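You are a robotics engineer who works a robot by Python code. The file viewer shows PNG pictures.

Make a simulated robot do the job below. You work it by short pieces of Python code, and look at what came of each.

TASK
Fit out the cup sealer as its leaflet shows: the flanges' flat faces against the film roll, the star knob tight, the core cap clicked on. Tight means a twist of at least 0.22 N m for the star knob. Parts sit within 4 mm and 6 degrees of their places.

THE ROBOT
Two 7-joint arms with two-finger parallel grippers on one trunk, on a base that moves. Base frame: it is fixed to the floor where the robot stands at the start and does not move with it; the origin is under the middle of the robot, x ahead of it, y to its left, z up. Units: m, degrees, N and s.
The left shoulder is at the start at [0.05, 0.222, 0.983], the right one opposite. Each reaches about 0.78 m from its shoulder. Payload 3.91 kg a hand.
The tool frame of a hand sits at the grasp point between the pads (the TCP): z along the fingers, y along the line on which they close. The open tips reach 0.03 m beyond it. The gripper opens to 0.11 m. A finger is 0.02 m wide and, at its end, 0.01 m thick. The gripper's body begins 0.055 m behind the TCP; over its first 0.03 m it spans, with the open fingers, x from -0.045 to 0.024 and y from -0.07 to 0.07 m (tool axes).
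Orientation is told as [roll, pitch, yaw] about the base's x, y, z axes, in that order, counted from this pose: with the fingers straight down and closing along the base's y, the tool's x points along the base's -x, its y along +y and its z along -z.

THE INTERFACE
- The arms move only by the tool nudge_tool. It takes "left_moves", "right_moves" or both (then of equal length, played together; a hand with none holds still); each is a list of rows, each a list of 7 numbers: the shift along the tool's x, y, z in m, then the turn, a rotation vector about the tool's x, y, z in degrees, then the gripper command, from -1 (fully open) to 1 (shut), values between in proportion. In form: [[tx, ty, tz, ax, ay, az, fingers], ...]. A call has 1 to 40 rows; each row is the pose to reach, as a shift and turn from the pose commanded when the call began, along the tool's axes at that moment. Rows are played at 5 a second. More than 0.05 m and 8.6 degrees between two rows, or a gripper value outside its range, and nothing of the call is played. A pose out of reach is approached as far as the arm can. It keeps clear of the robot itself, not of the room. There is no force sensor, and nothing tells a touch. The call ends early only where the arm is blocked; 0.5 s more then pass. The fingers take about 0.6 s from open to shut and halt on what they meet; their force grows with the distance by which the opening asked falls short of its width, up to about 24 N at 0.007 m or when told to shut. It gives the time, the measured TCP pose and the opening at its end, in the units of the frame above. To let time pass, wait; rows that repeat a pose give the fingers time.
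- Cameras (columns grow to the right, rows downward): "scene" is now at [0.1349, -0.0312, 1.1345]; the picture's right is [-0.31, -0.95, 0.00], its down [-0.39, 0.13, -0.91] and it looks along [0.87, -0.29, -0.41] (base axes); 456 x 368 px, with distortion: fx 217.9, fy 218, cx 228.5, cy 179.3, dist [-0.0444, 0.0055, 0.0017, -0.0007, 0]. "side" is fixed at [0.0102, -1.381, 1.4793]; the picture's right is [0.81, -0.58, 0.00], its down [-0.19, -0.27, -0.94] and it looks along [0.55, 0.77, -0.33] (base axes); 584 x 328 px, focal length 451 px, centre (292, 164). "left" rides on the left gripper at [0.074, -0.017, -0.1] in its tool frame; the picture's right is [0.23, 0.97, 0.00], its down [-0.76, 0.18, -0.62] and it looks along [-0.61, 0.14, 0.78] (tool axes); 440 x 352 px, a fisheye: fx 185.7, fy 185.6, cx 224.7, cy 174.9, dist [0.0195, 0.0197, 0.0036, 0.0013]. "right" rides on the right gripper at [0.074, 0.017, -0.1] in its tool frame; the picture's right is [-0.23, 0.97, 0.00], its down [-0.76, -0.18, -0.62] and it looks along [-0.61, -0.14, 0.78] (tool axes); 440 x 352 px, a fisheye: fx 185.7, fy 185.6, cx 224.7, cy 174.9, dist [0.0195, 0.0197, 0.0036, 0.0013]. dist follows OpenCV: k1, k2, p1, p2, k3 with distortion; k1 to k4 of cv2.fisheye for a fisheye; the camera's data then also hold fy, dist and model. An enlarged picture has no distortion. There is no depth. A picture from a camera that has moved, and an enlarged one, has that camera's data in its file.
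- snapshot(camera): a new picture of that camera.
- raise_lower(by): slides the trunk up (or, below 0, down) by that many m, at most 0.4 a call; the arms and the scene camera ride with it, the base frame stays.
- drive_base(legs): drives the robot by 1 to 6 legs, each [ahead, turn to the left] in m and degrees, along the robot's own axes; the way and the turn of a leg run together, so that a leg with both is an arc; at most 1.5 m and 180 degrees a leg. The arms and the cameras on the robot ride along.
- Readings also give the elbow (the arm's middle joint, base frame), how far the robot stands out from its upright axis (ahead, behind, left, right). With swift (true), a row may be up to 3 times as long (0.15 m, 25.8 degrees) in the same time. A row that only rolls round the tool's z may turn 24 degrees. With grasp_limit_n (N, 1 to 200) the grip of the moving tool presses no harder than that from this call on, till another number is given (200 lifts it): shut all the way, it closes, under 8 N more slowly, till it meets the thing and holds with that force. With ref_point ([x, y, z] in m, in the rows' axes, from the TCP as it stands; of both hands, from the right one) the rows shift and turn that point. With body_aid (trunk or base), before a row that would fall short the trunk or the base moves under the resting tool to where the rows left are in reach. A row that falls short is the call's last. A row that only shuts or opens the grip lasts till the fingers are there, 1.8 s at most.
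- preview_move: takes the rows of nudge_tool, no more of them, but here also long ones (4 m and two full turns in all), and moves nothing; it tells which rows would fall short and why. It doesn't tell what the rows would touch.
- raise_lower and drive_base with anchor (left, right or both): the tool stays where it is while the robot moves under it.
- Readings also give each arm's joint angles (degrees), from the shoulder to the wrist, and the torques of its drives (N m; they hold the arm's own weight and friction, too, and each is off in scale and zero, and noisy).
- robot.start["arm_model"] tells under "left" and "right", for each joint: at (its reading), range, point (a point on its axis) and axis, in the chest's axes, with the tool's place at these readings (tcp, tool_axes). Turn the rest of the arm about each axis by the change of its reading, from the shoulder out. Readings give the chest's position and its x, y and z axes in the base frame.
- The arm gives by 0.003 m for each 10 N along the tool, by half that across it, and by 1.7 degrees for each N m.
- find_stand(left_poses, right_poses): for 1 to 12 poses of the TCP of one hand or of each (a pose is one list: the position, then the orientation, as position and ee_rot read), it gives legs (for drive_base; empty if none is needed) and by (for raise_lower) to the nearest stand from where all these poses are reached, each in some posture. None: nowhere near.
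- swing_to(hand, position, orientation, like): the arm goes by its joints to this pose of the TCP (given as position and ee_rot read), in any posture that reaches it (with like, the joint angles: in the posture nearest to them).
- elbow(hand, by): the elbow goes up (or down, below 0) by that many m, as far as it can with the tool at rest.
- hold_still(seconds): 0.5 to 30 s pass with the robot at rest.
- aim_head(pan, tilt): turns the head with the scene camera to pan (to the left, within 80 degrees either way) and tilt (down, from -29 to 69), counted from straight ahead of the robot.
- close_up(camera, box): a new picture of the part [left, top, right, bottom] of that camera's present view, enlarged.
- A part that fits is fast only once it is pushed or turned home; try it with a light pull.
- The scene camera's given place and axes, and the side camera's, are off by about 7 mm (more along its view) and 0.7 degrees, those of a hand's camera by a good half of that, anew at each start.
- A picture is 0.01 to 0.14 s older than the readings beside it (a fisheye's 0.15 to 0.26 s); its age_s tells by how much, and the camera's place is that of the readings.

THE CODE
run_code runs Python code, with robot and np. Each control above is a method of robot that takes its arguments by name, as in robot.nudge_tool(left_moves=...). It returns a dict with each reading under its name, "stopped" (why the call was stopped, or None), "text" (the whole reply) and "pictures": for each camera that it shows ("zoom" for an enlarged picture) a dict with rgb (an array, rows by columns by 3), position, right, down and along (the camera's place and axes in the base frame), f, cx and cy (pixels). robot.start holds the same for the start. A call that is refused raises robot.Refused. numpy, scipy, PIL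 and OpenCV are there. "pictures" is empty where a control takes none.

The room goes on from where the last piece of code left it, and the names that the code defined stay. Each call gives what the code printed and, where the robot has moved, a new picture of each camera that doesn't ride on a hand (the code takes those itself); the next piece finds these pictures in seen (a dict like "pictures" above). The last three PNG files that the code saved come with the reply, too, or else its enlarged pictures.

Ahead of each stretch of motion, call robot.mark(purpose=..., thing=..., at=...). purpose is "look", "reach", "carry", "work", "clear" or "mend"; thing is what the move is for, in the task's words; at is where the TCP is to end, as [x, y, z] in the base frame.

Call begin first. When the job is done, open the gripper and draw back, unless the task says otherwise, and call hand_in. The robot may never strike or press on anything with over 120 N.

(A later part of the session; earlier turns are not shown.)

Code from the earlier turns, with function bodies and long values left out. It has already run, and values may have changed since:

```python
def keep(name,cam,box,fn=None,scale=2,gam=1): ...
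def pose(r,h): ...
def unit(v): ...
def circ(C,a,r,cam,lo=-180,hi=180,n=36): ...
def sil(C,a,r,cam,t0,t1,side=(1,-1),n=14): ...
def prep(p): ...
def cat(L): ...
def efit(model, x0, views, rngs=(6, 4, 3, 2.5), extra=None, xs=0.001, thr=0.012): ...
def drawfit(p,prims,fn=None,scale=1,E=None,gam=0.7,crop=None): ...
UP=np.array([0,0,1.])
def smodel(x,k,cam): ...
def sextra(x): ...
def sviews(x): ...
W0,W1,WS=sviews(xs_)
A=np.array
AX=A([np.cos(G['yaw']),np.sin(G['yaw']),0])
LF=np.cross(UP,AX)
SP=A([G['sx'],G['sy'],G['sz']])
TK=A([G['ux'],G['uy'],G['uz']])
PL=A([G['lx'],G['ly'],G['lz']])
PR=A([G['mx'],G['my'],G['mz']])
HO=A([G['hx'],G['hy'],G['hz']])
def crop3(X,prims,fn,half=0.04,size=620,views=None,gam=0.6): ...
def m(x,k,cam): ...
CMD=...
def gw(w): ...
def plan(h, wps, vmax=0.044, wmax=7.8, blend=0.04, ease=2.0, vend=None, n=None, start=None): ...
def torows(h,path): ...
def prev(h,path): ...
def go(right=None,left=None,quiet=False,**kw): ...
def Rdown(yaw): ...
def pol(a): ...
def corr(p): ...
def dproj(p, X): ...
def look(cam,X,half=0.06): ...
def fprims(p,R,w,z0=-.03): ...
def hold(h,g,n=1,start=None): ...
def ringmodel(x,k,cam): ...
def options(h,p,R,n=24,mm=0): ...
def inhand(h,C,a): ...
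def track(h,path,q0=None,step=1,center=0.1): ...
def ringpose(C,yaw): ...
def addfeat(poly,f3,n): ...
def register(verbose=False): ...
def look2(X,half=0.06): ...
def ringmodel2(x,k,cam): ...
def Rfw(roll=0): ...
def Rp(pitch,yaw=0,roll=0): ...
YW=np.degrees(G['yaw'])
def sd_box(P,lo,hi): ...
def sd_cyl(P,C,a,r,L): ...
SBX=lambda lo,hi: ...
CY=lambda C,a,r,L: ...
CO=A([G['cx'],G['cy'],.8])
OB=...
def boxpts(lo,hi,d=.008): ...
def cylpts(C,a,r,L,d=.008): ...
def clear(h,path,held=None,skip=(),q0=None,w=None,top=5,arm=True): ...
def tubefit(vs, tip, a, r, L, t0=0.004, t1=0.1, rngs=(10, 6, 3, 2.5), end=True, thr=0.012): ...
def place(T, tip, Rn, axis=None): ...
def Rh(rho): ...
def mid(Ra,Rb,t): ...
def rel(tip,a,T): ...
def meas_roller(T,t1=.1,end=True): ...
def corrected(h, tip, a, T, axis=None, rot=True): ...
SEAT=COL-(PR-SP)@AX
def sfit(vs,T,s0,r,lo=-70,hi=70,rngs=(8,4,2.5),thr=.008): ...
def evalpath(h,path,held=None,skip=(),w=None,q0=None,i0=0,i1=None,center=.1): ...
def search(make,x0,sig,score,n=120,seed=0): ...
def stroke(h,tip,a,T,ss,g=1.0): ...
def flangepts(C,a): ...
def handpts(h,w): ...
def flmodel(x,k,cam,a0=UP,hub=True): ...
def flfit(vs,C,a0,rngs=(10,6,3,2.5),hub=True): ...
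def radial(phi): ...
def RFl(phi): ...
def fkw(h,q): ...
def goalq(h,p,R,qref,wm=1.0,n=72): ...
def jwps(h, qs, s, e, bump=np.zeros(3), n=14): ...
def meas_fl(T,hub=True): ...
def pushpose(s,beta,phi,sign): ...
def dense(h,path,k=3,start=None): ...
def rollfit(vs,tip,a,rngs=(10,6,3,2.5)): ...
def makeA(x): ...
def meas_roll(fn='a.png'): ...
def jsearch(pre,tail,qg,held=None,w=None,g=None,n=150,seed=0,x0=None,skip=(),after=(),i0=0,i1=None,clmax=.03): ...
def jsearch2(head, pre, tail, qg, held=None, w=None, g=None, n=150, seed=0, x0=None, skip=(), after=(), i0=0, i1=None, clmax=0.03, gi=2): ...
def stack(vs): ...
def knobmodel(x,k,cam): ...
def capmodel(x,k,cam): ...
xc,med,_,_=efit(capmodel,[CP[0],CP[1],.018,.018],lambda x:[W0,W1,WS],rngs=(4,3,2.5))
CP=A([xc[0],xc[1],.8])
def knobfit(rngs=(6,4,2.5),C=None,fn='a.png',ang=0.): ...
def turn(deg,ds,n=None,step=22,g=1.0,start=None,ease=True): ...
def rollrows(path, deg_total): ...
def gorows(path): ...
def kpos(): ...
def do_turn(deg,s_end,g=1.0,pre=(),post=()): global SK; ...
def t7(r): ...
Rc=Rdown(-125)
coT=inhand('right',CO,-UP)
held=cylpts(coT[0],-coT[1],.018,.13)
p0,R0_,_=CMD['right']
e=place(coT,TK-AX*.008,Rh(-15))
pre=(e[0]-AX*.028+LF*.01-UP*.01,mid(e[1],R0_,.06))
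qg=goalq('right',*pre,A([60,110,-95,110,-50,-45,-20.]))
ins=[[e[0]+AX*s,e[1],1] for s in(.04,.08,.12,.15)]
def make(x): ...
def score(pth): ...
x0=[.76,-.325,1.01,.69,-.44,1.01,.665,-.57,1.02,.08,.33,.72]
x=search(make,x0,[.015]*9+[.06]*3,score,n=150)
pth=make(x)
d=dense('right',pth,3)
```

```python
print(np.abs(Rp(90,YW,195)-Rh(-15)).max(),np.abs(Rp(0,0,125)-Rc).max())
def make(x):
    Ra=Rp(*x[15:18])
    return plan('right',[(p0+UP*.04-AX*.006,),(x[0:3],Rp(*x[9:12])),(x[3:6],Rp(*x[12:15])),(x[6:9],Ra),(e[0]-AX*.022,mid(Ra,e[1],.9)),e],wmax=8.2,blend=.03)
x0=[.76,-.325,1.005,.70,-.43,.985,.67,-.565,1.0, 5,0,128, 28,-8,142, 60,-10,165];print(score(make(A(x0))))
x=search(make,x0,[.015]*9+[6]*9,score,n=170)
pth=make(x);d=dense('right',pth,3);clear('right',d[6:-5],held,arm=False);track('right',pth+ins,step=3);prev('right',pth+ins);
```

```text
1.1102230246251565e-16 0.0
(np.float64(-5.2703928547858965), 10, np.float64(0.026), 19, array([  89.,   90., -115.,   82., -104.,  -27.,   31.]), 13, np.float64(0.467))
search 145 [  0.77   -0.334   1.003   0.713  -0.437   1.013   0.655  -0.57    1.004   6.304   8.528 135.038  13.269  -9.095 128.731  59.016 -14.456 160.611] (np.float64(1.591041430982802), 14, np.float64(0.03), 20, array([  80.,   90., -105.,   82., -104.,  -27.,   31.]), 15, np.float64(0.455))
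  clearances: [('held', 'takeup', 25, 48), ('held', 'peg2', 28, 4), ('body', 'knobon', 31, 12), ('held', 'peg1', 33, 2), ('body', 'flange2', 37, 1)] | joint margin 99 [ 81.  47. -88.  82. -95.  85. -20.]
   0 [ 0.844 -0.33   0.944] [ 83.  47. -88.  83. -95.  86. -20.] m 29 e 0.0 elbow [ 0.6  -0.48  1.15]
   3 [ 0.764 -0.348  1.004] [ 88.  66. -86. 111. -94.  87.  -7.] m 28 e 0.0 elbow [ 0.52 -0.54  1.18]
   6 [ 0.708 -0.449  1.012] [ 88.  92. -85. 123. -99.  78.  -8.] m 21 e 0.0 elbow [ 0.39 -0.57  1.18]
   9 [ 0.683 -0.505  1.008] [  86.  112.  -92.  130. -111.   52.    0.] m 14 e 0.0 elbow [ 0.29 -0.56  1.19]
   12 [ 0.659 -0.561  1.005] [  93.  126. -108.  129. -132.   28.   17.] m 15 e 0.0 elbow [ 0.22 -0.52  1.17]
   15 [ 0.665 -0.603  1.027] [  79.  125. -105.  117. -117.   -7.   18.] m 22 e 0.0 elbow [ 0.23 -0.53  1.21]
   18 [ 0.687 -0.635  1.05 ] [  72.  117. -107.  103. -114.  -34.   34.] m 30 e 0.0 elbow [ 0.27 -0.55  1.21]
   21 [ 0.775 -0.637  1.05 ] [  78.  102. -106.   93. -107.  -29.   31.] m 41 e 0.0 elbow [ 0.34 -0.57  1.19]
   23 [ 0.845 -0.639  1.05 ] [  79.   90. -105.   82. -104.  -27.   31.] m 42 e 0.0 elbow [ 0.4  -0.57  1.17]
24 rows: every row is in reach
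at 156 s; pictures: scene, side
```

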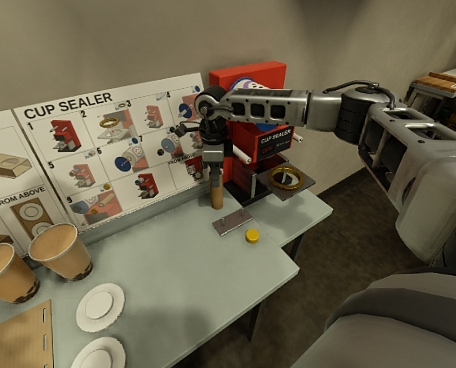

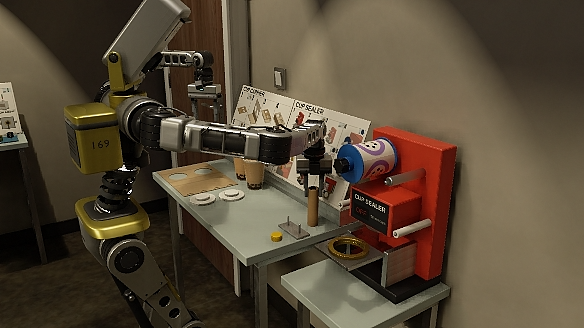

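```python
robot.mark(purpose='carry',thing='cardboard core',at=list(TK+AX*.01))
r=go(right=pth)
def meas_core():
    p,R,_=CMD['right'];tip=p+R@coT[0];a=R@coT[1];vs=look2(tip-a*.04,.085)
    tip,a,med,pm=tubefit(vs,tip,a,.0179,.13,t1=.1);print('med',med);rel(tip,a,TK)
    crop3(tip-a*.035,lambda c:pm(c)+[sil(TK,AX,.0125,c,.015,.05,n=8)],'a.png',.075,750,vs);return tip,a,vs
tip,a,vs=meas_core()
print('take-up shoulder',sfit([W1,WS],TK,.013,.0123,-70,70))
crop3(TK+AX*.008,lambda c:[circ(TK,AX,.004,c,n=14),circ(TK+AX*.011,AX,.0105,c,n=24)],'b.png',.022,500)
```

```text
right t 160.7 at [ 0.6951 -0.6353  1.051 ] err mm [-0.4 -0.   1. ] deg [-0.1   0.18 -0.03] w 0.0343 
  q [77.1, 115.7, -109.1, 102.3, -115.0, -33.4, 35.4] tau [1.51, 2.87, 6.02, 0.25, 0.26, -0.92, -0.06] elbow [0.2747, -0.5504, 1.2025] chest [0.3363, -0.0506, 1.1813]
reg n 70 med px 0.11 shift mm [ 0.3  0.1 -0.1] deg [-0.028  0.02   0.004]
med 0.2429984993567986
tip s,l,z mm [-8.65 -0.19  0.18] axis yaw,pitch deg [-0.04 -0.22]
take-up shoulder (0.01423, 0.25)
at 161 s; pictures: scene, side, a.png, b.png
```

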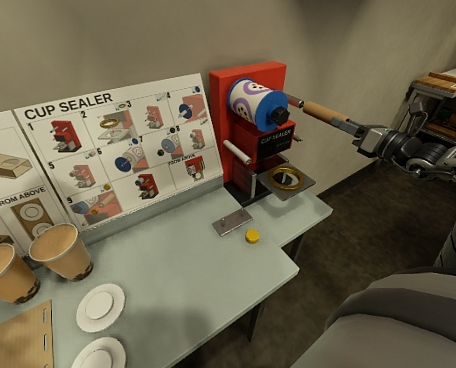

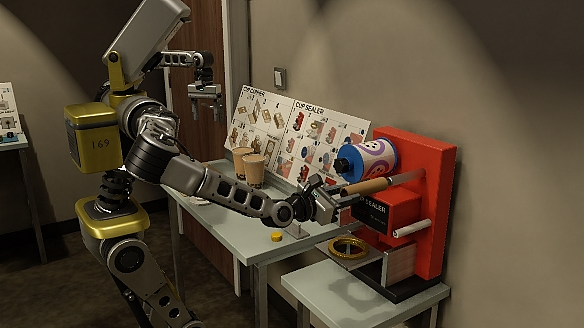

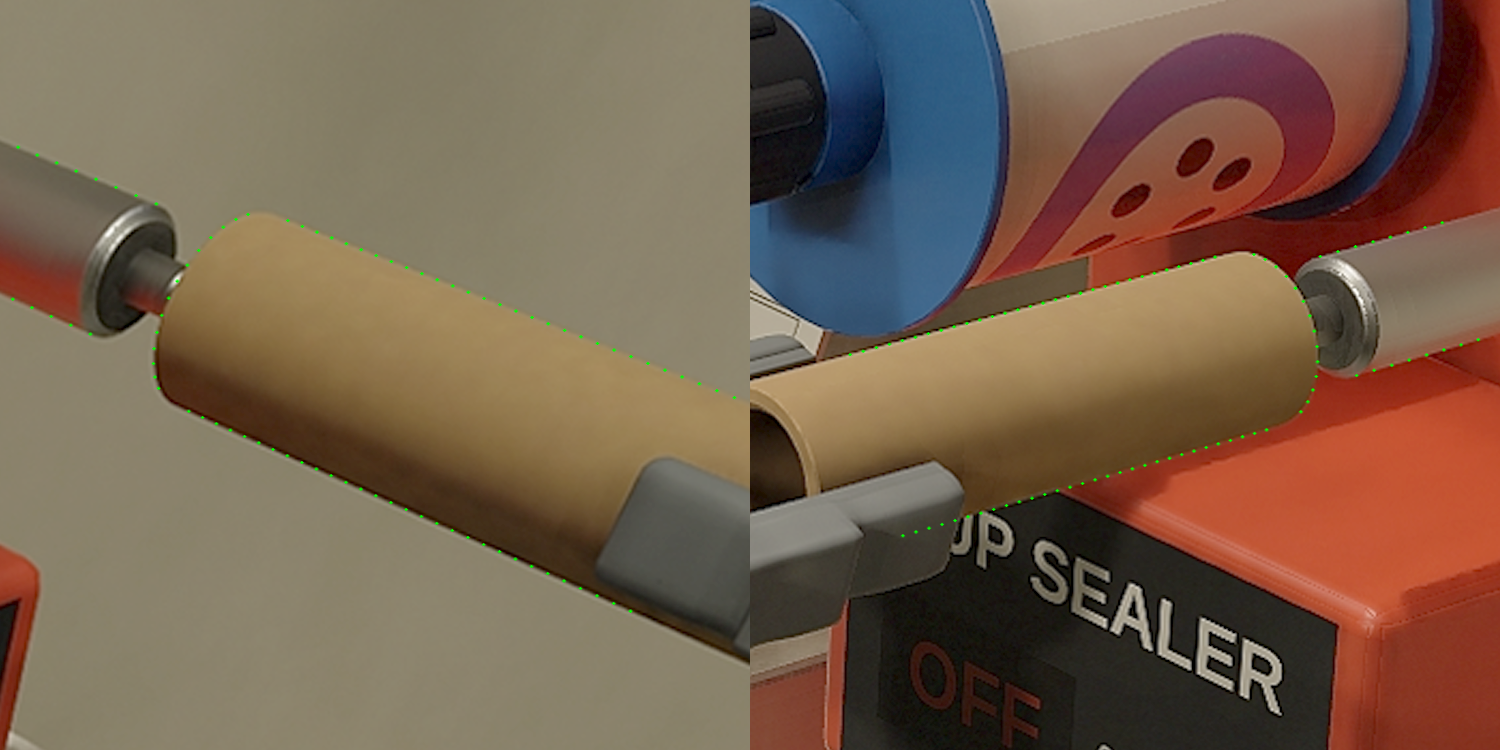

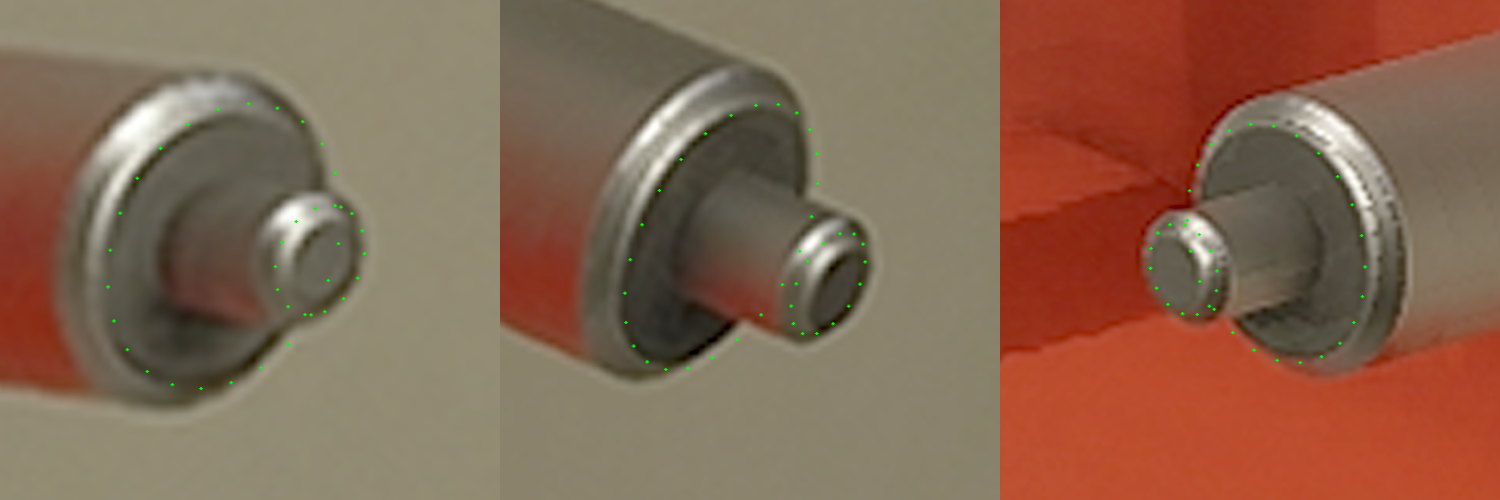

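```python
SEATC=.1828-(TK-SP)@AX
robot.mark(purpose='work',thing='cardboard core',at=list(TK+AX*.01))
pth=stroke('right',tip,a,TK-UP*.0002,[-.003,.005,.012,.02,.034,.053,.073,.093,.112,.128,.139,SEATC+.0018])
r=go(right=pth)
vs=look2(TK+AX*.07,.085);T=TK-UP*.0005
print(SEATC,'far end',sfit(vs[1:],T,SEATC,.0178),'near end',sfit(vs,T,.013,.0176,110,250))
crop3(TK+AX*.06,lambda c:[circ(T+AX*.013,AX,.0175,c),circ(T+AX*SEATC,AX,.018,c,-80,80,12)],'a.png',.085,700,vs)
```

```text
right t 163.4 at [ 0.8458 -0.6404  1.0503] err mm [-2.9 -1.4  1.2] deg [-0.01 -0.12  0.17] w 0.0348 
  q [79.7, 89.2, -105.8, 80.8, -104.2, -27.3, 31.6] tau [7.72, 1.06, 6.9, -0.66, 0.22, -0.89, 0.0] elbow [0.4061, -0.5756, 1.1718] chest [0.3357, -0.0509, 1.1813]
reg n 65 med px 0.09 shift mm [-0.7  0.6 -0.1] deg [0.041 0.047 0.035]
0.1427349917227224 far end (0.14292, 0.85) near end (0.01279, 0.71)
at 163 s; pictures: scene, side, a.png
```

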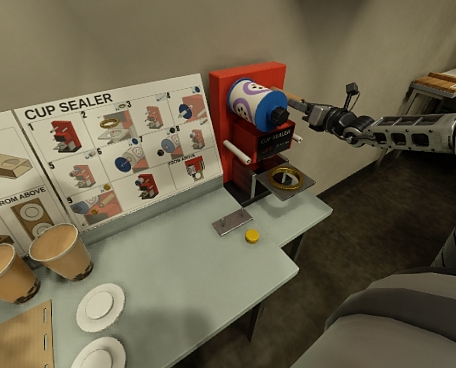

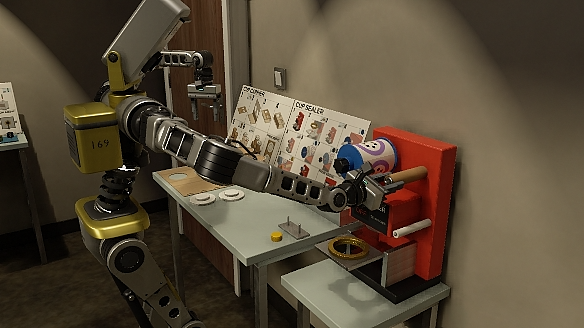

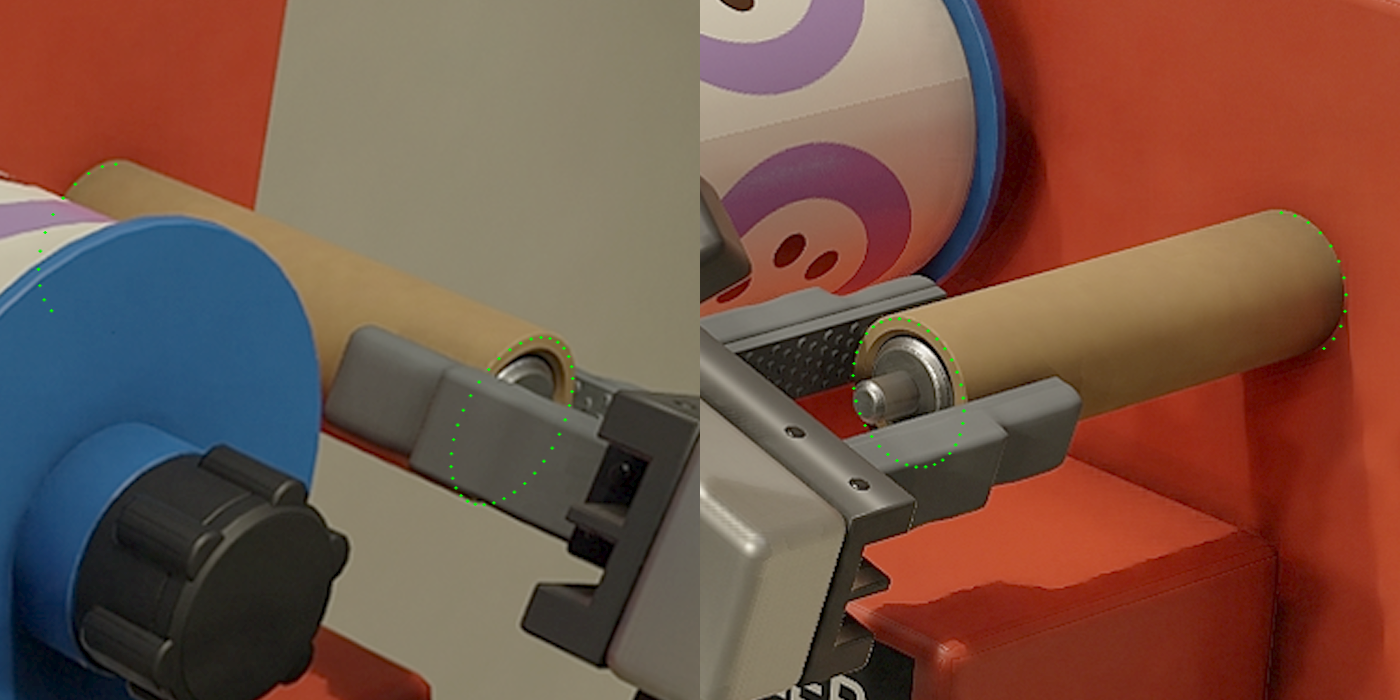

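```python
p0,R0_,_=CMD['right']
robot.mark(purpose='clear',thing='cardboard core',at=list(p0-AX*.06))
op=hold('right',gw(.054),2)
r=go(right=op+plan('right',[(p0-AX*.06,)],start=op[-1],vmax=.03,ease=1.2))
vs=look2(TK+AX*.07,.085);T=TK-UP*.001
print(SEATC,'far end',sfit(vs[1:],T,SEATC,.0178),'near end',sfit(vs,T,.013,.0176,110,250))
OB['coreon']=CY(TK+AX*.0128,AX,.019,.13)
p0,R0_,_=CMD['right'];Rc=Rdown(-160)
pre=(CP+UP*.09,Rc);qg=goalq('right',*pre,A([70,70,-90,120,-105,75,40.]));print(np.round(qg))
pth,x=jsearch2([(p0-AX*.02,)],pre,[(CP+UP*.033,)],qg,w=.056,g=gw(.056),i0=2,i1=-3,n=170,x0=np.r_[np.zeros(7),-.05,0,0.0],clmax=.033)
clear('right',dense('right',pth,2),arm=False,top=7);clear('right',pth);track('right',pth,step=2);prev('right',pth);
```

```text
right t 165.3 at [ 0.7893 -0.6382  1.0489] err mm [ 0.6 -0.7 -0.2] deg [-0.01 -0.12 -0.03] w 0.0539 
  q [77.4, 99.8, -105.3, 91.3, -105.5, -29.2, 30.3] tau [4.93, 2.96, 6.24, 0.0, 0.09, -0.95, 0.03] elbow [0.3506, -0.5705, 1.1784] chest [0.3374, -0.0517, 1.1799]
reg n 68 med px 0.12 shift mm [ 0.3  0.4 -1.5] deg [0.014 0.039 0.01 ]
0.1427349917227224 far end (0.14241, 0.25) near end (0.01266, 0.26)
[  75.   70.  -94.  119. -103.   77.   30.]
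search 169 [ 0.384  4.664  6.437  1.908  5.131  4.103 -5.852 -0.065  0.    -0.016] (np.float64(14.687047286246598), 22, np.float64(0.037), 16, array([  68.,   66.,  -96.,  114., -110.,   70.,   31.]), 9, np.float64(0.399))
  clearances: [('fing', 'table', 3, 31), ('fing', 'cap', 10, 31), ('fing', 'stand', 26, 31), ('fing', 'takeup', 26, 0), ('cam', 'knobon', 35, 16), ('fing', 'coreon', 35, 0), ('fing', 'flange2', 36, 5)] | joint margin 99 [  77.  100. -105.   91. -106.  -29.   30.]
  clearances: [('fing', 'table', 3, 15), ('fing', 'cap', 10, 15), ('fing', 'stand', 26, 15), ('fing', 'takeup', 29, 0), ('cam', 'knobon', 36, 8)] | joint margin 22 [  68.   66.  -96.  114. -110.   70.   31.]
   0 [ 0.781 -0.635  1.047] [  77.  101. -106.   93. -106.  -29.   30.] m 41 e 0.0 elbow [ 0.34 -0.57  1.19]
   2 [ 0.766 -0.595  1.013] [  75.  104. -104.  102. -106.  -17.   29.] m 42 e 0.0 elbow [ 0.33 -0.57  1.19]
   4 [ 0.753 -0.536  0.975] [  74.  105. -102.  111. -107.    1.   28.] m 33 e 0.0 elbow [ 0.33 -0.57  1.19]
   6 [ 0.736 -0.478  0.948] [  70.  102.  -96.  118. -106.   18.   27.] m 26 e 0.0 elbow [ 0.34 -0.57  1.19]
   8 [ 0.721 -0.423  0.917] [  70.   95.  -93.  121. -107.   36.   29.] m 23 e 0.0 elbow [ 0.38 -0.57  1.18]
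   10 [ 0.707 -0.38   0.895] [  70.   84.  -92.  121. -106.   54.   30.] m 23 e 0.0 elbow [ 0.43 -0.57  1.17]
   12 [ 0.697 -0.351  0.889] [  73.   74.  -92.  120. -104.   72.   30.] m 24 e 0.0 elbow [ 0.48 -0.55  1.15]
   14 [ 0.694 -0.344  0.844] [  69.   67.  -95.  115. -109.   71.   31.] m 29 e 0.0 elbow [ 0.51 -0.54  1.13]
   15 [ 0.694 -0.344  0.833] [  68.   66.  -96.  114. -110.   70.   31.] m 30 e 0.0 elbow [ 0.51 -0.54  1.13]
16 rows: every row is in reach
at 165 s; pictures: scene, side, 899_zoom.png, 900_zoom.png, 901_zoom.png
```

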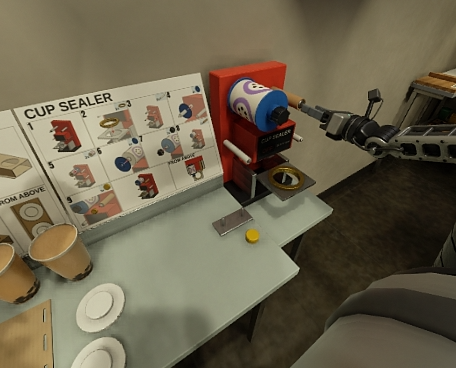

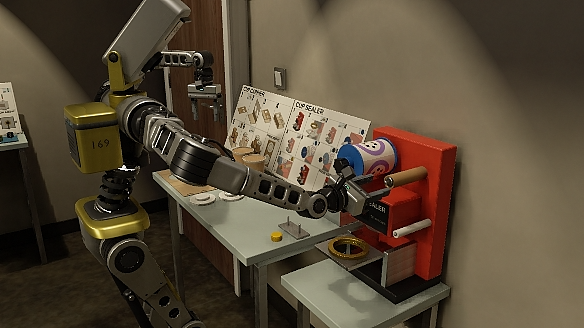

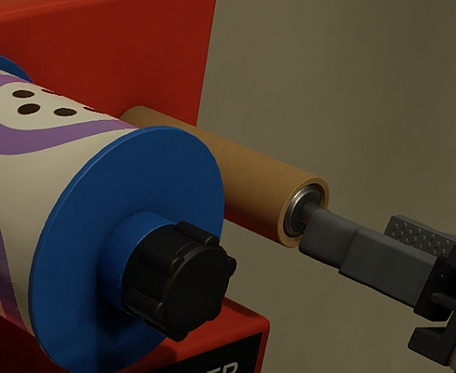

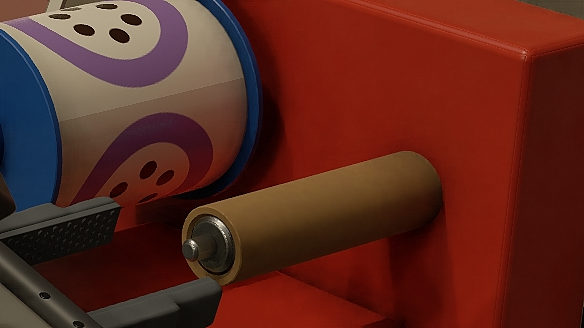

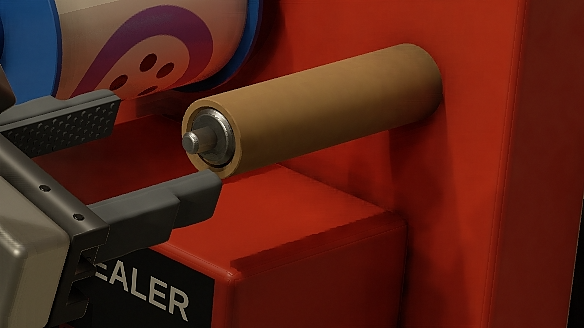

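```python
pth2=pth[:14]+[[CP+UP*z,Rc,pth[-1][2]] for z in(.05,.037,.033)]
print([np.round(p[0],3).tolist() for p in pth2[-5:]])
robot.mark(purpose='reach',thing='core cap',at=list(CP+UP*.033))
r=go(right=pth2)
vs=look2(CP+UP*.02,.05)
crop3(CP+UP*.02,lambda c:fprims(*CMD['right'][:2],r['right_gripper_width'])+capmodel(xc,0,c),'a.png',.05,600,vs)
```

```text
[[0.697, -0.351, 0.889], [0.694, -0.344, 0.874], [0.694, -0.344, 0.85], [0.694, -0.344, 0.837], [0.694, -0.344, 0.833]]
right t 169.0 at [ 0.694  -0.3444  0.832 ] err mm [ 0.1 -0.8 -1. ] deg [-0.09 -0.03  0.  ] w 0.0561 
  q [59.1, 66.6, -85.6, 113.6, -111.3, 73.2, 29.2] tau [8.8, 3.49, 5.03, 2.22, -0.08, -0.11, 0.04] elbow [0.503, -0.538, 1.1129] chest [0.337, -0.0509, 1.1822]
reg n 67 med px 0.11 shift mm [ 0.3 -0.   0.1] deg [-0.037  0.01   0.005]
at 169 s; pictures: scene, side, a.png
```

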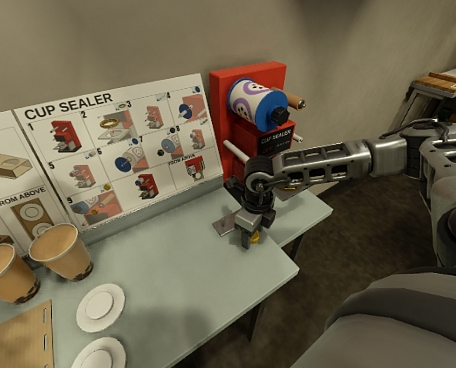

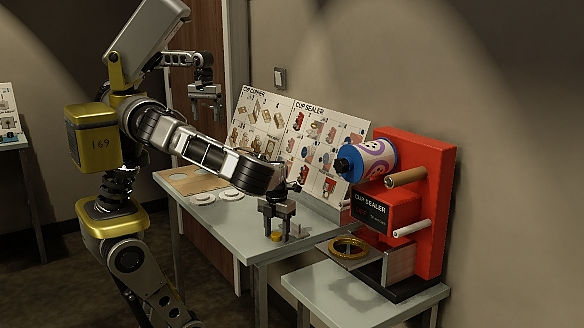

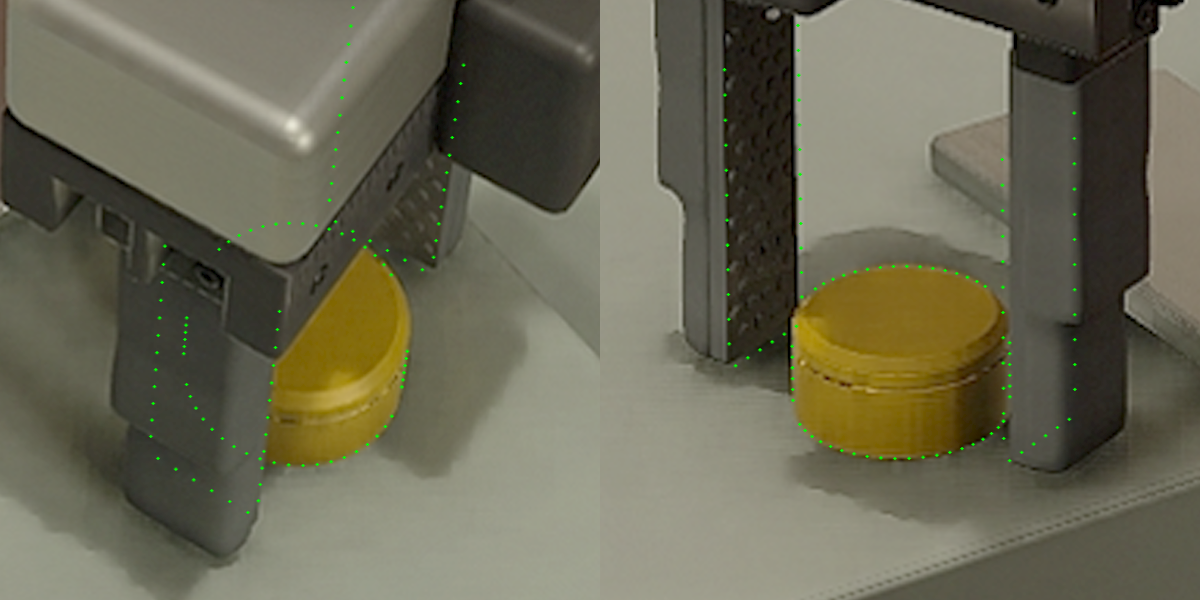

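```python
r=go(right=hold('right',1,1))
cpT=inhand('right',CP,-UP);OB.pop('cap');held=cylpts(cpT[0],-cpT[1],.018,.018)
p0,R0_,_=CMD['right']
e=place(cpT,TK-AX*.007,Rh(-60));pre=(e[0]-AX*.025+LF*.012-UP*.012,mid(e[1],R0_,.05))
qg=goalq('right',*pre,A([70,102,-100,93,-105,-29,75.]));print(np.round(qg))
ins=[[e[0]+AX*s,e[1],1] for s in(.03,)]
pth,x=jsearch2([(p0+UP*.045,)],pre,[(e[0]-AX*.014,e[1]),e],qg,held,w=.036,after=ins,i0=3,i1=-3,n=150,x0=np.r_[np.zeros(7),-.045,0,0.0],clmax=.033)
d=dense('right',pth,3);clear('right',d[6:-6],held,arm=False);track('right',pth,step=3);prev('right',pth+ins);
```

```text
right t 170.0 at [ 0.6939 -0.3444  0.8321] err mm [-0.  -0.8 -0.9] deg [-0.09 -0.03  0.  ] w 0.0351 
  q [59.1, 66.7, -85.6, 113.6, -111.4, 73.1, 29.2] tau [8.9, 3.27, 5.05, 1.98, 0.0, -0.03, -0.02] elbow [0.503, -0.538, 1.1129] chest [0.337, -0.0509, 1.1822]
[  71.  102. -101.   94. -113.  -28.   78.]
search 149 [-0.463  4.533  5.349  7.488  5.19   3.918 -3.835 -0.063 -0.007 -0.015] (np.float64(12.880105725259174), 21, np.float64(0.038), 18, array([  64.,   93.,  -92.,   85., -103.,  -28.,   75.]), 8, np.float64(0.395))
  clearances: [('held', 'takeup', 28, 41), ('fing', 'takeup', 31, 41), ('held', 'table', 39, 0), ('held', 'coreon', 41, 41), ('fing', 'table', 42, 0)] | joint margin 99 [  59.   67.  -86.  114. -111.   73.   29.]
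   0 [ 0.694 -0.344  0.844] [  60.   67.  -85.  115. -110.   75.   29.] m 29 e 0.0 elbow [ 0.5  -0.54  1.12]
   3 [ 0.696 -0.362  0.879] [  60.   78.  -81.  121. -108.   65.   36.] m 23 e 0.0 elbow [ 0.45 -0.56  1.14]
   6 [ 0.705 -0.401  0.898] [  56.   92.  -82.  123. -109.   40.   45.] m 21 e 0.0 elbow [ 0.39 -0.57  1.18]
   9 [ 0.724 -0.458  0.934] [  56.  102.  -86.  120. -110.   15.   54.] m 24 e 0.0 elbow [ 0.35 -0.57  1.21]
   12 [ 0.754 -0.54   0.974] [  62.  104.  -93.  109. -108.   -7.   63.] m 35 e 0.0 elbow [ 0.34 -0.57  1.21]
   15 [ 0.775 -0.625  1.038] [  61.  102.  -93.   94. -107.  -30.   75.] m 45 e 0.0 elbow [ 0.35 -0.57  1.2 ]
   17 [ 0.796 -0.638  1.05 ] [  63.   98.  -93.   90. -102.  -31.   74.] m 49 e 0.0 elbow [ 0.36 -0.57  1.19]
19 rows: every row is in reach
at 170 s; pictures: scene, side
```

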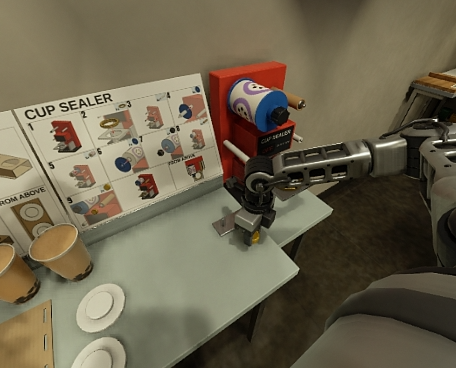

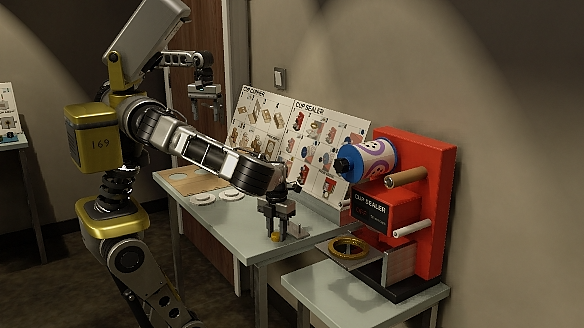

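```python
robot.mark(purpose='carry',thing='core cap',at=list(TK-AX*.022))
r=go(right=pth)
def capfit(C=None,rngs=(6,4,2.5),fn='a.png',free=False):
    p,R,_=CMD['right'];C=p+R@cpT[0] if C is None else C;a0=R@cpT[1] if not free else AX;vs=look2(C-a0*.008,.04)
    def m(x,k,cam):
        a=unit(a0+LF*x[3]+UP*x[4]);B=x[:3]
        return [circ(B-a*.0005,a,.0177,cam,-75,75,24),circ(B-a*.0174,a,.0169,cam,115,245,20),sil(B,a,.0179,cam,-.012,-.002,n=6)]
    x,med,E,so=efit(m,np.r_[C,0,0],lambda x:vs,rngs=rngs,extra=lambda x:x[3:]/(.02 if free else .003));a=unit(a0+LF*x[3]+UP*x[4]);print('med',round(med,2),end=' ');rel(x[:3],a,TK)
    if fn:crop3(C-a*.004,lambda c:m(x,0,c)+[circ(TK,AX,.004,c,n=12)],fn,.04,700,vs,gam=.6)
    return x[:3],a,vs
tip,a,vs=capfit()
```

```text
right t 174.1 at [ 0.7969 -0.6376  1.0511] err mm [0.4 0.2 1.1] deg [ 0.1  -0.09  0.3 ] w 0.0351 
  q [59.6, 98.2, -89.8, 89.9, -102.5, -31.1, 75.0] tau [5.74, 6.45, 6.06, -0.37, 0.21, -0.9, -0.07] elbow [0.3637, -0.5708, 1.191] chest [0.337, -0.0508, 1.1817]
reg n 68 med px 0.15 shift mm [ 0.2  0.1 -0.5] deg [-0.027  0.025  0.011]
med 0.25 tip s,l,z mm [-6.32 -0.73  1.44] axis yaw,pitch deg [-0.01 -0.04]
at 174 s; pictures: scene, side, a.png
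```

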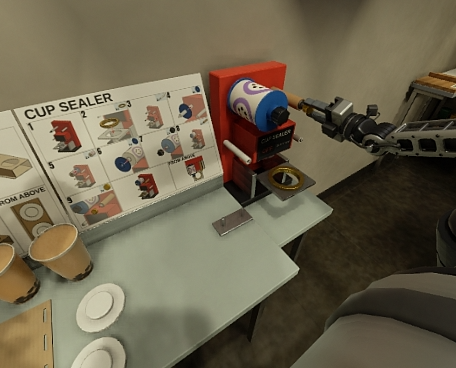

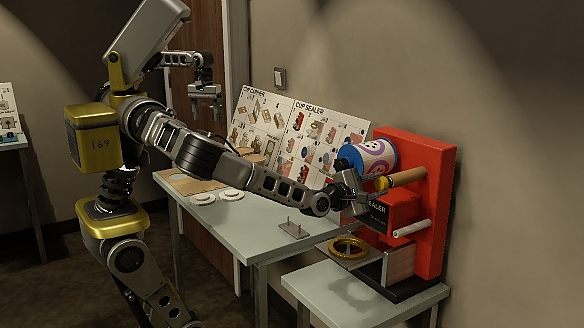

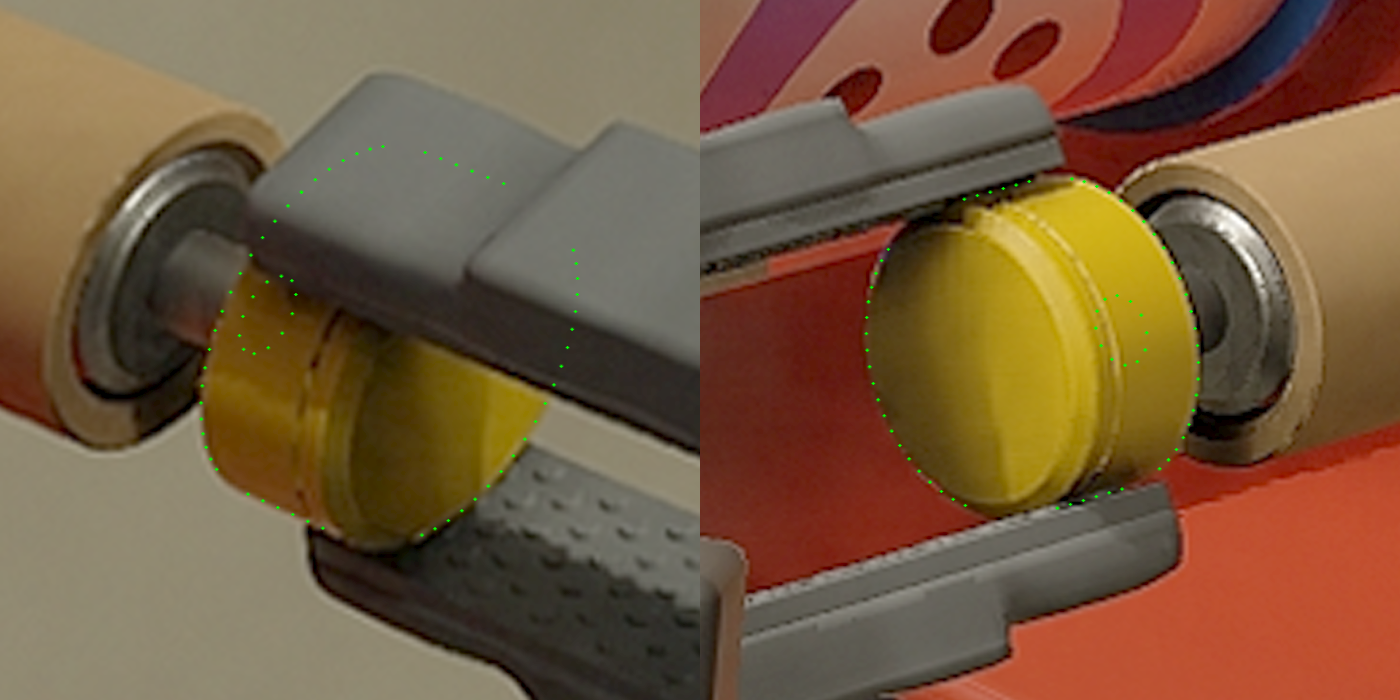

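```python
robot.mark(purpose='work',thing='core cap',at=list(TK-AX*.021))
pth=stroke('right',tip,a,TK,[-.004,-.002,.001,.005,.009,.013,.017,.020]);SC_=.020
r=go(right=pth)
sguess=.020+(pose(r,'right')[0]-CMD['right'][0])@AX;print(sguess)
tip,a,vs=capfit(C=TK+AX*sguess,rngs=(7,4,2.5))
```

```text
right t 175.9 at [ 0.8143 -0.6375  1.0495] err mm [-8.5  0.3  1. ] deg [0.1  0.04 0.14] w 0.0351 
  q [59.7, 94.6, -88.3, 86.4, -103.1, -29.3, 75.6] tau [7.63, 3.44, 8.24, -1.27, 0.41, -0.82, -0.01] elbow [0.3818, -0.5716, 1.1832] chest [0.3347, -0.0501, 1.1809]
0.011480290124117871
reg n 66 med px 0.12 shift mm [-2.2  0.5 -0.2] deg [0.089 0.001 0.053]
med 0.25 tip s,l,z mm [12.05  0.05 -0.08] axis yaw,pitch deg [-0.05  0.08]
at 176 s; pictures: scene, side, a.png
```

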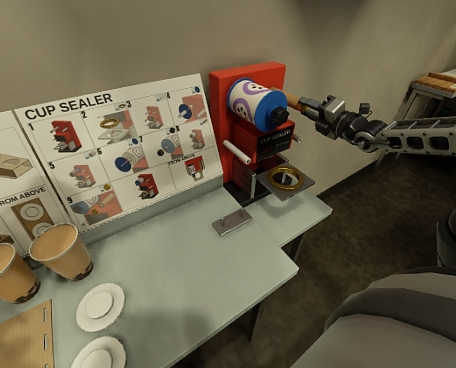

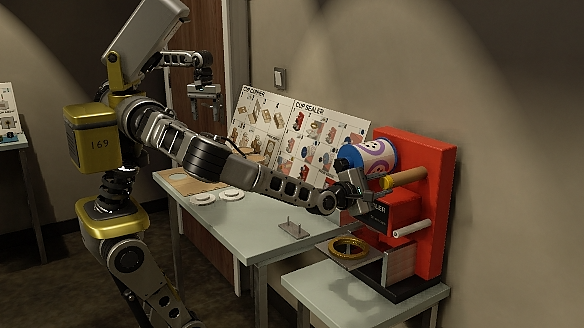

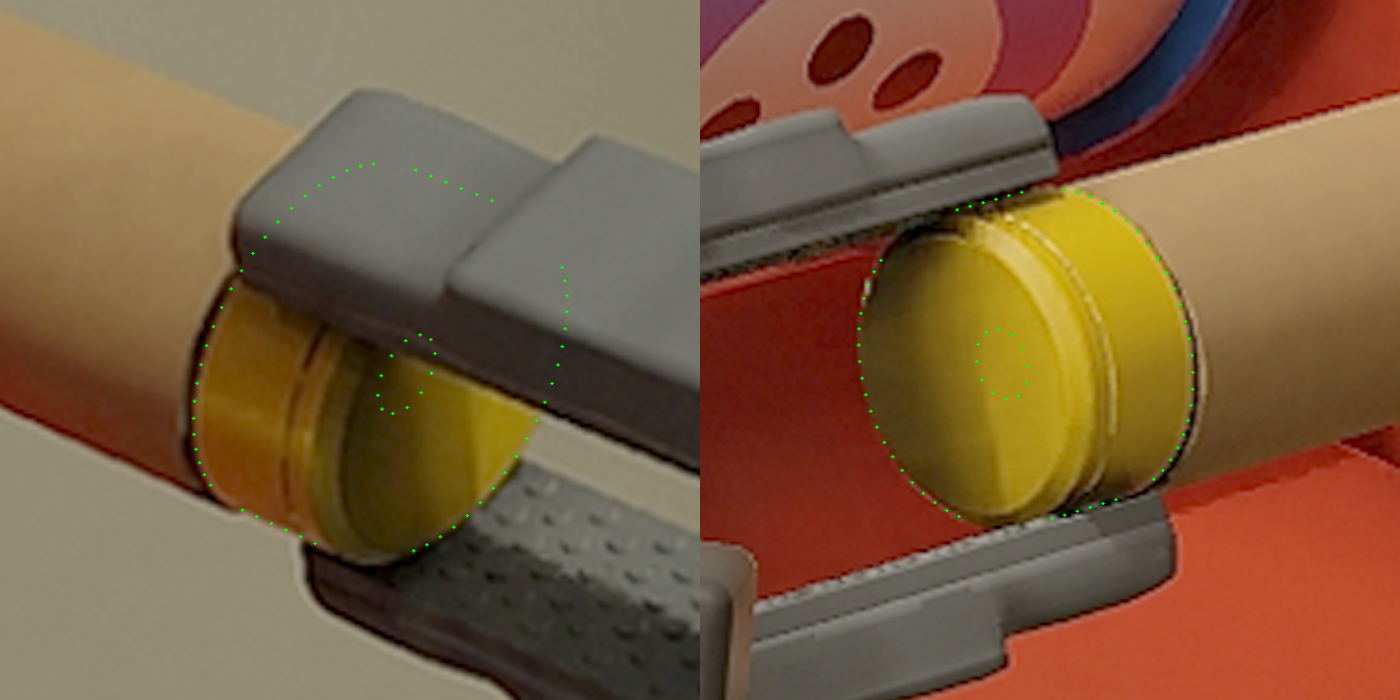

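```python
p0,R0_,_=CMD['right']
r=go(right=[[p0-AX*d,R0_,1.] for d in(.005,.009,.0112)]);SC_-=.0112
print('commanded s',SC_)
tip,a,vs=capfit(C=TK+AX*.011,rngs=(7,4,2.5))
```

```text
right t 176.7 at [ 0.8143 -0.6375  1.0495] err mm [ 2.7 -0.   1. ] deg [ 0.1  -0.05  0.19] w 0.0351 
  q [59.5, 95.2, -88.3, 87.0, -102.6, -29.6, 75.1] tau [4.12, 6.28, 4.92, -0.57, -0.09, -0.69, 0.02] elbow [0.3779, -0.5703, 1.1843] chest [0.3379, -0.0509, 1.182]
commanded s 0.0088
reg n 65 med px 0.12 shift mm [ 1.2  0.3 -0.6] deg [-0.049  0.019 -0.029]
med 0.26 tip s,l,z mm [12.01 -0.02 -0.04] axis yaw,pitch deg [-0.63  0.08]
at 177 s; pictures: scene, side, a.png
```

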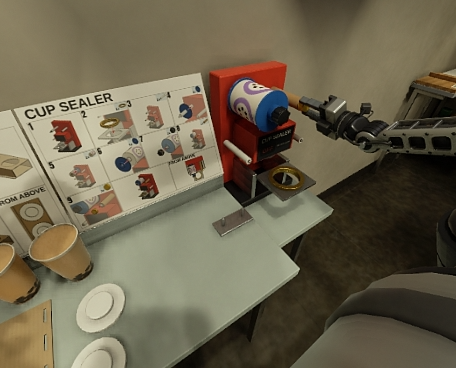

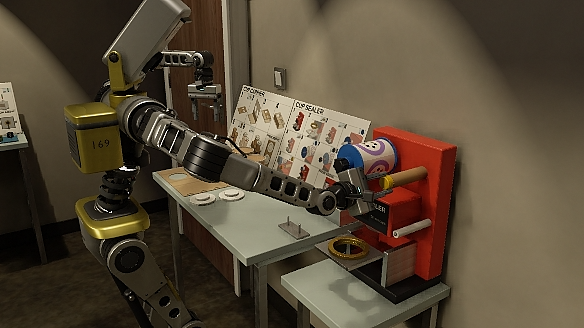

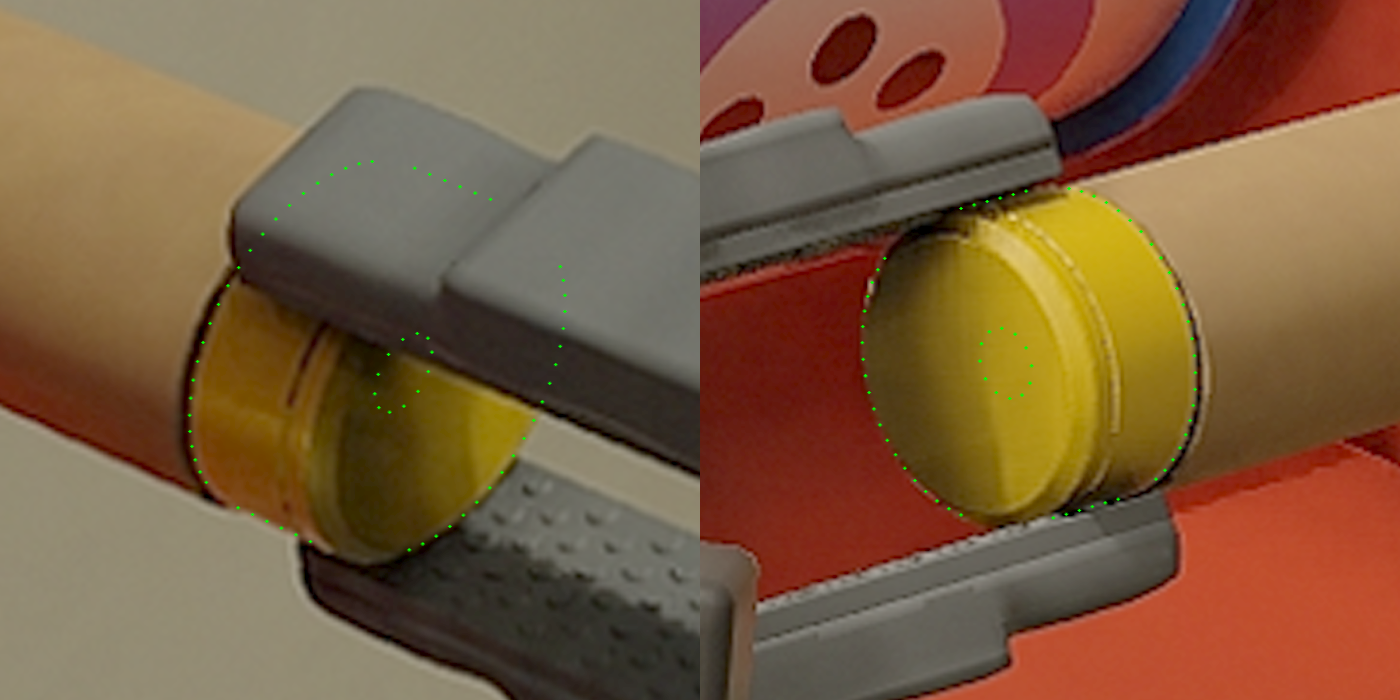

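```python
p0,R0_,_=CMD['right']
robot.mark(purpose='clear',thing='core cap',at=list(p0-AX*.12))
op=[[p0+AX*.002,R0_,gw(.05)],[p0+AX*.002,R0_,gw(.07)]]
r=go(right=op+plan('right',[(p0-AX*.12,None,-1.)],start=op[-1],vmax=.035,ease=1.5))
print('cap',end=' ');capfit(C=TK+AX*.012,rngs=(4,2.5),fn=None,free=True)
vs=look2(TK+AX*.07,.085);T=TK-UP*.001;print('core far end',sfit(vs[1:],T,SEATC,.0178),'of',round(SEATC,4))
vs=look2(SP+AX*.09,.12);stack(vs)
print('knob base',sfit(vs,SP,.0182,.0199,rngs=(2,2)))
vs=look2(PL+AX*.06,.08);print('left roller',sfit(vs[:1],PL-UP*.0005,SEAT,.01),sfit(vs,PL-UP*.0005,.004,.0098,110,250),'of',round(SEAT,4))
vs=look2(PR+AX*.06,.08);print('right roller',sfit(vs[1:],PR-UP*.0005,SEAT,.01),sfit(vs,PR-UP*.0005,.004,.0098,110,250))
c=HO-UP*.008;vs=look2(c,.075);x,med,E,so=efit(ringmodel2,np.r_[c,0,0],lambda x:vs,rngs=(5,3,2.5));print('ring to seat mm',np.round((x[:3]-c)*1e3,1),'tilt',np.degrees(x[3:5]))
X=SP+AX*.08-LF*.06-UP*.11;vs=look2(X,.2);crop3(X,None,'a.png',.215,900,vs,gam=.75)
keep('end','side',[150,135,345,262],'b.png',2,.8);
```

```text
right t 178.7 at [ 0.6905 -0.6362  1.0481] err mm [-1.2 -1.7 -0.4] deg [ 0.1  -0.05 -0.11] w 0.11 
  q [57.0, 114.0, -99.0, 102.6, -104.2, -42.8, 75.3] tau [1.08, 5.88, 5.32, -0.98, 0.08, -1.04, 0.03] elbow [0.2953, -0.5507, 1.2374] chest [0.3366, -0.051, 1.1823]
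cap reg n 70 med px 0.09 shift mm [0.3 0.2 0.4] deg [-0.027  0.024  0.008]
med 0.2 tip s,l,z mm [12.    0.19  0.06] axis yaw,pitch deg [0.33 0.8 ]
core far end (0.14236, 0.24) of 0.1427
outer flange 0.25 tip s,l,z mm [37.97  0.07 -0.97] axis yaw,pitch deg [-0.05 -0.03]
roll far end (0.16205, 0.13) inner flange back edge (0.16663, 0.01)
knob base (0.0181, 0.48)
left roller (0.1327, 0.15) (0.00375, 0.24) of 0.1337
right roller (0.13282, 0.0) (0.00366, 0.23)
ring to seat mm [-0.   0.5 -0.1] tilt [-0.1997  0.0324]
at 179 s; pictures: scene, side, a.png, b.png
```

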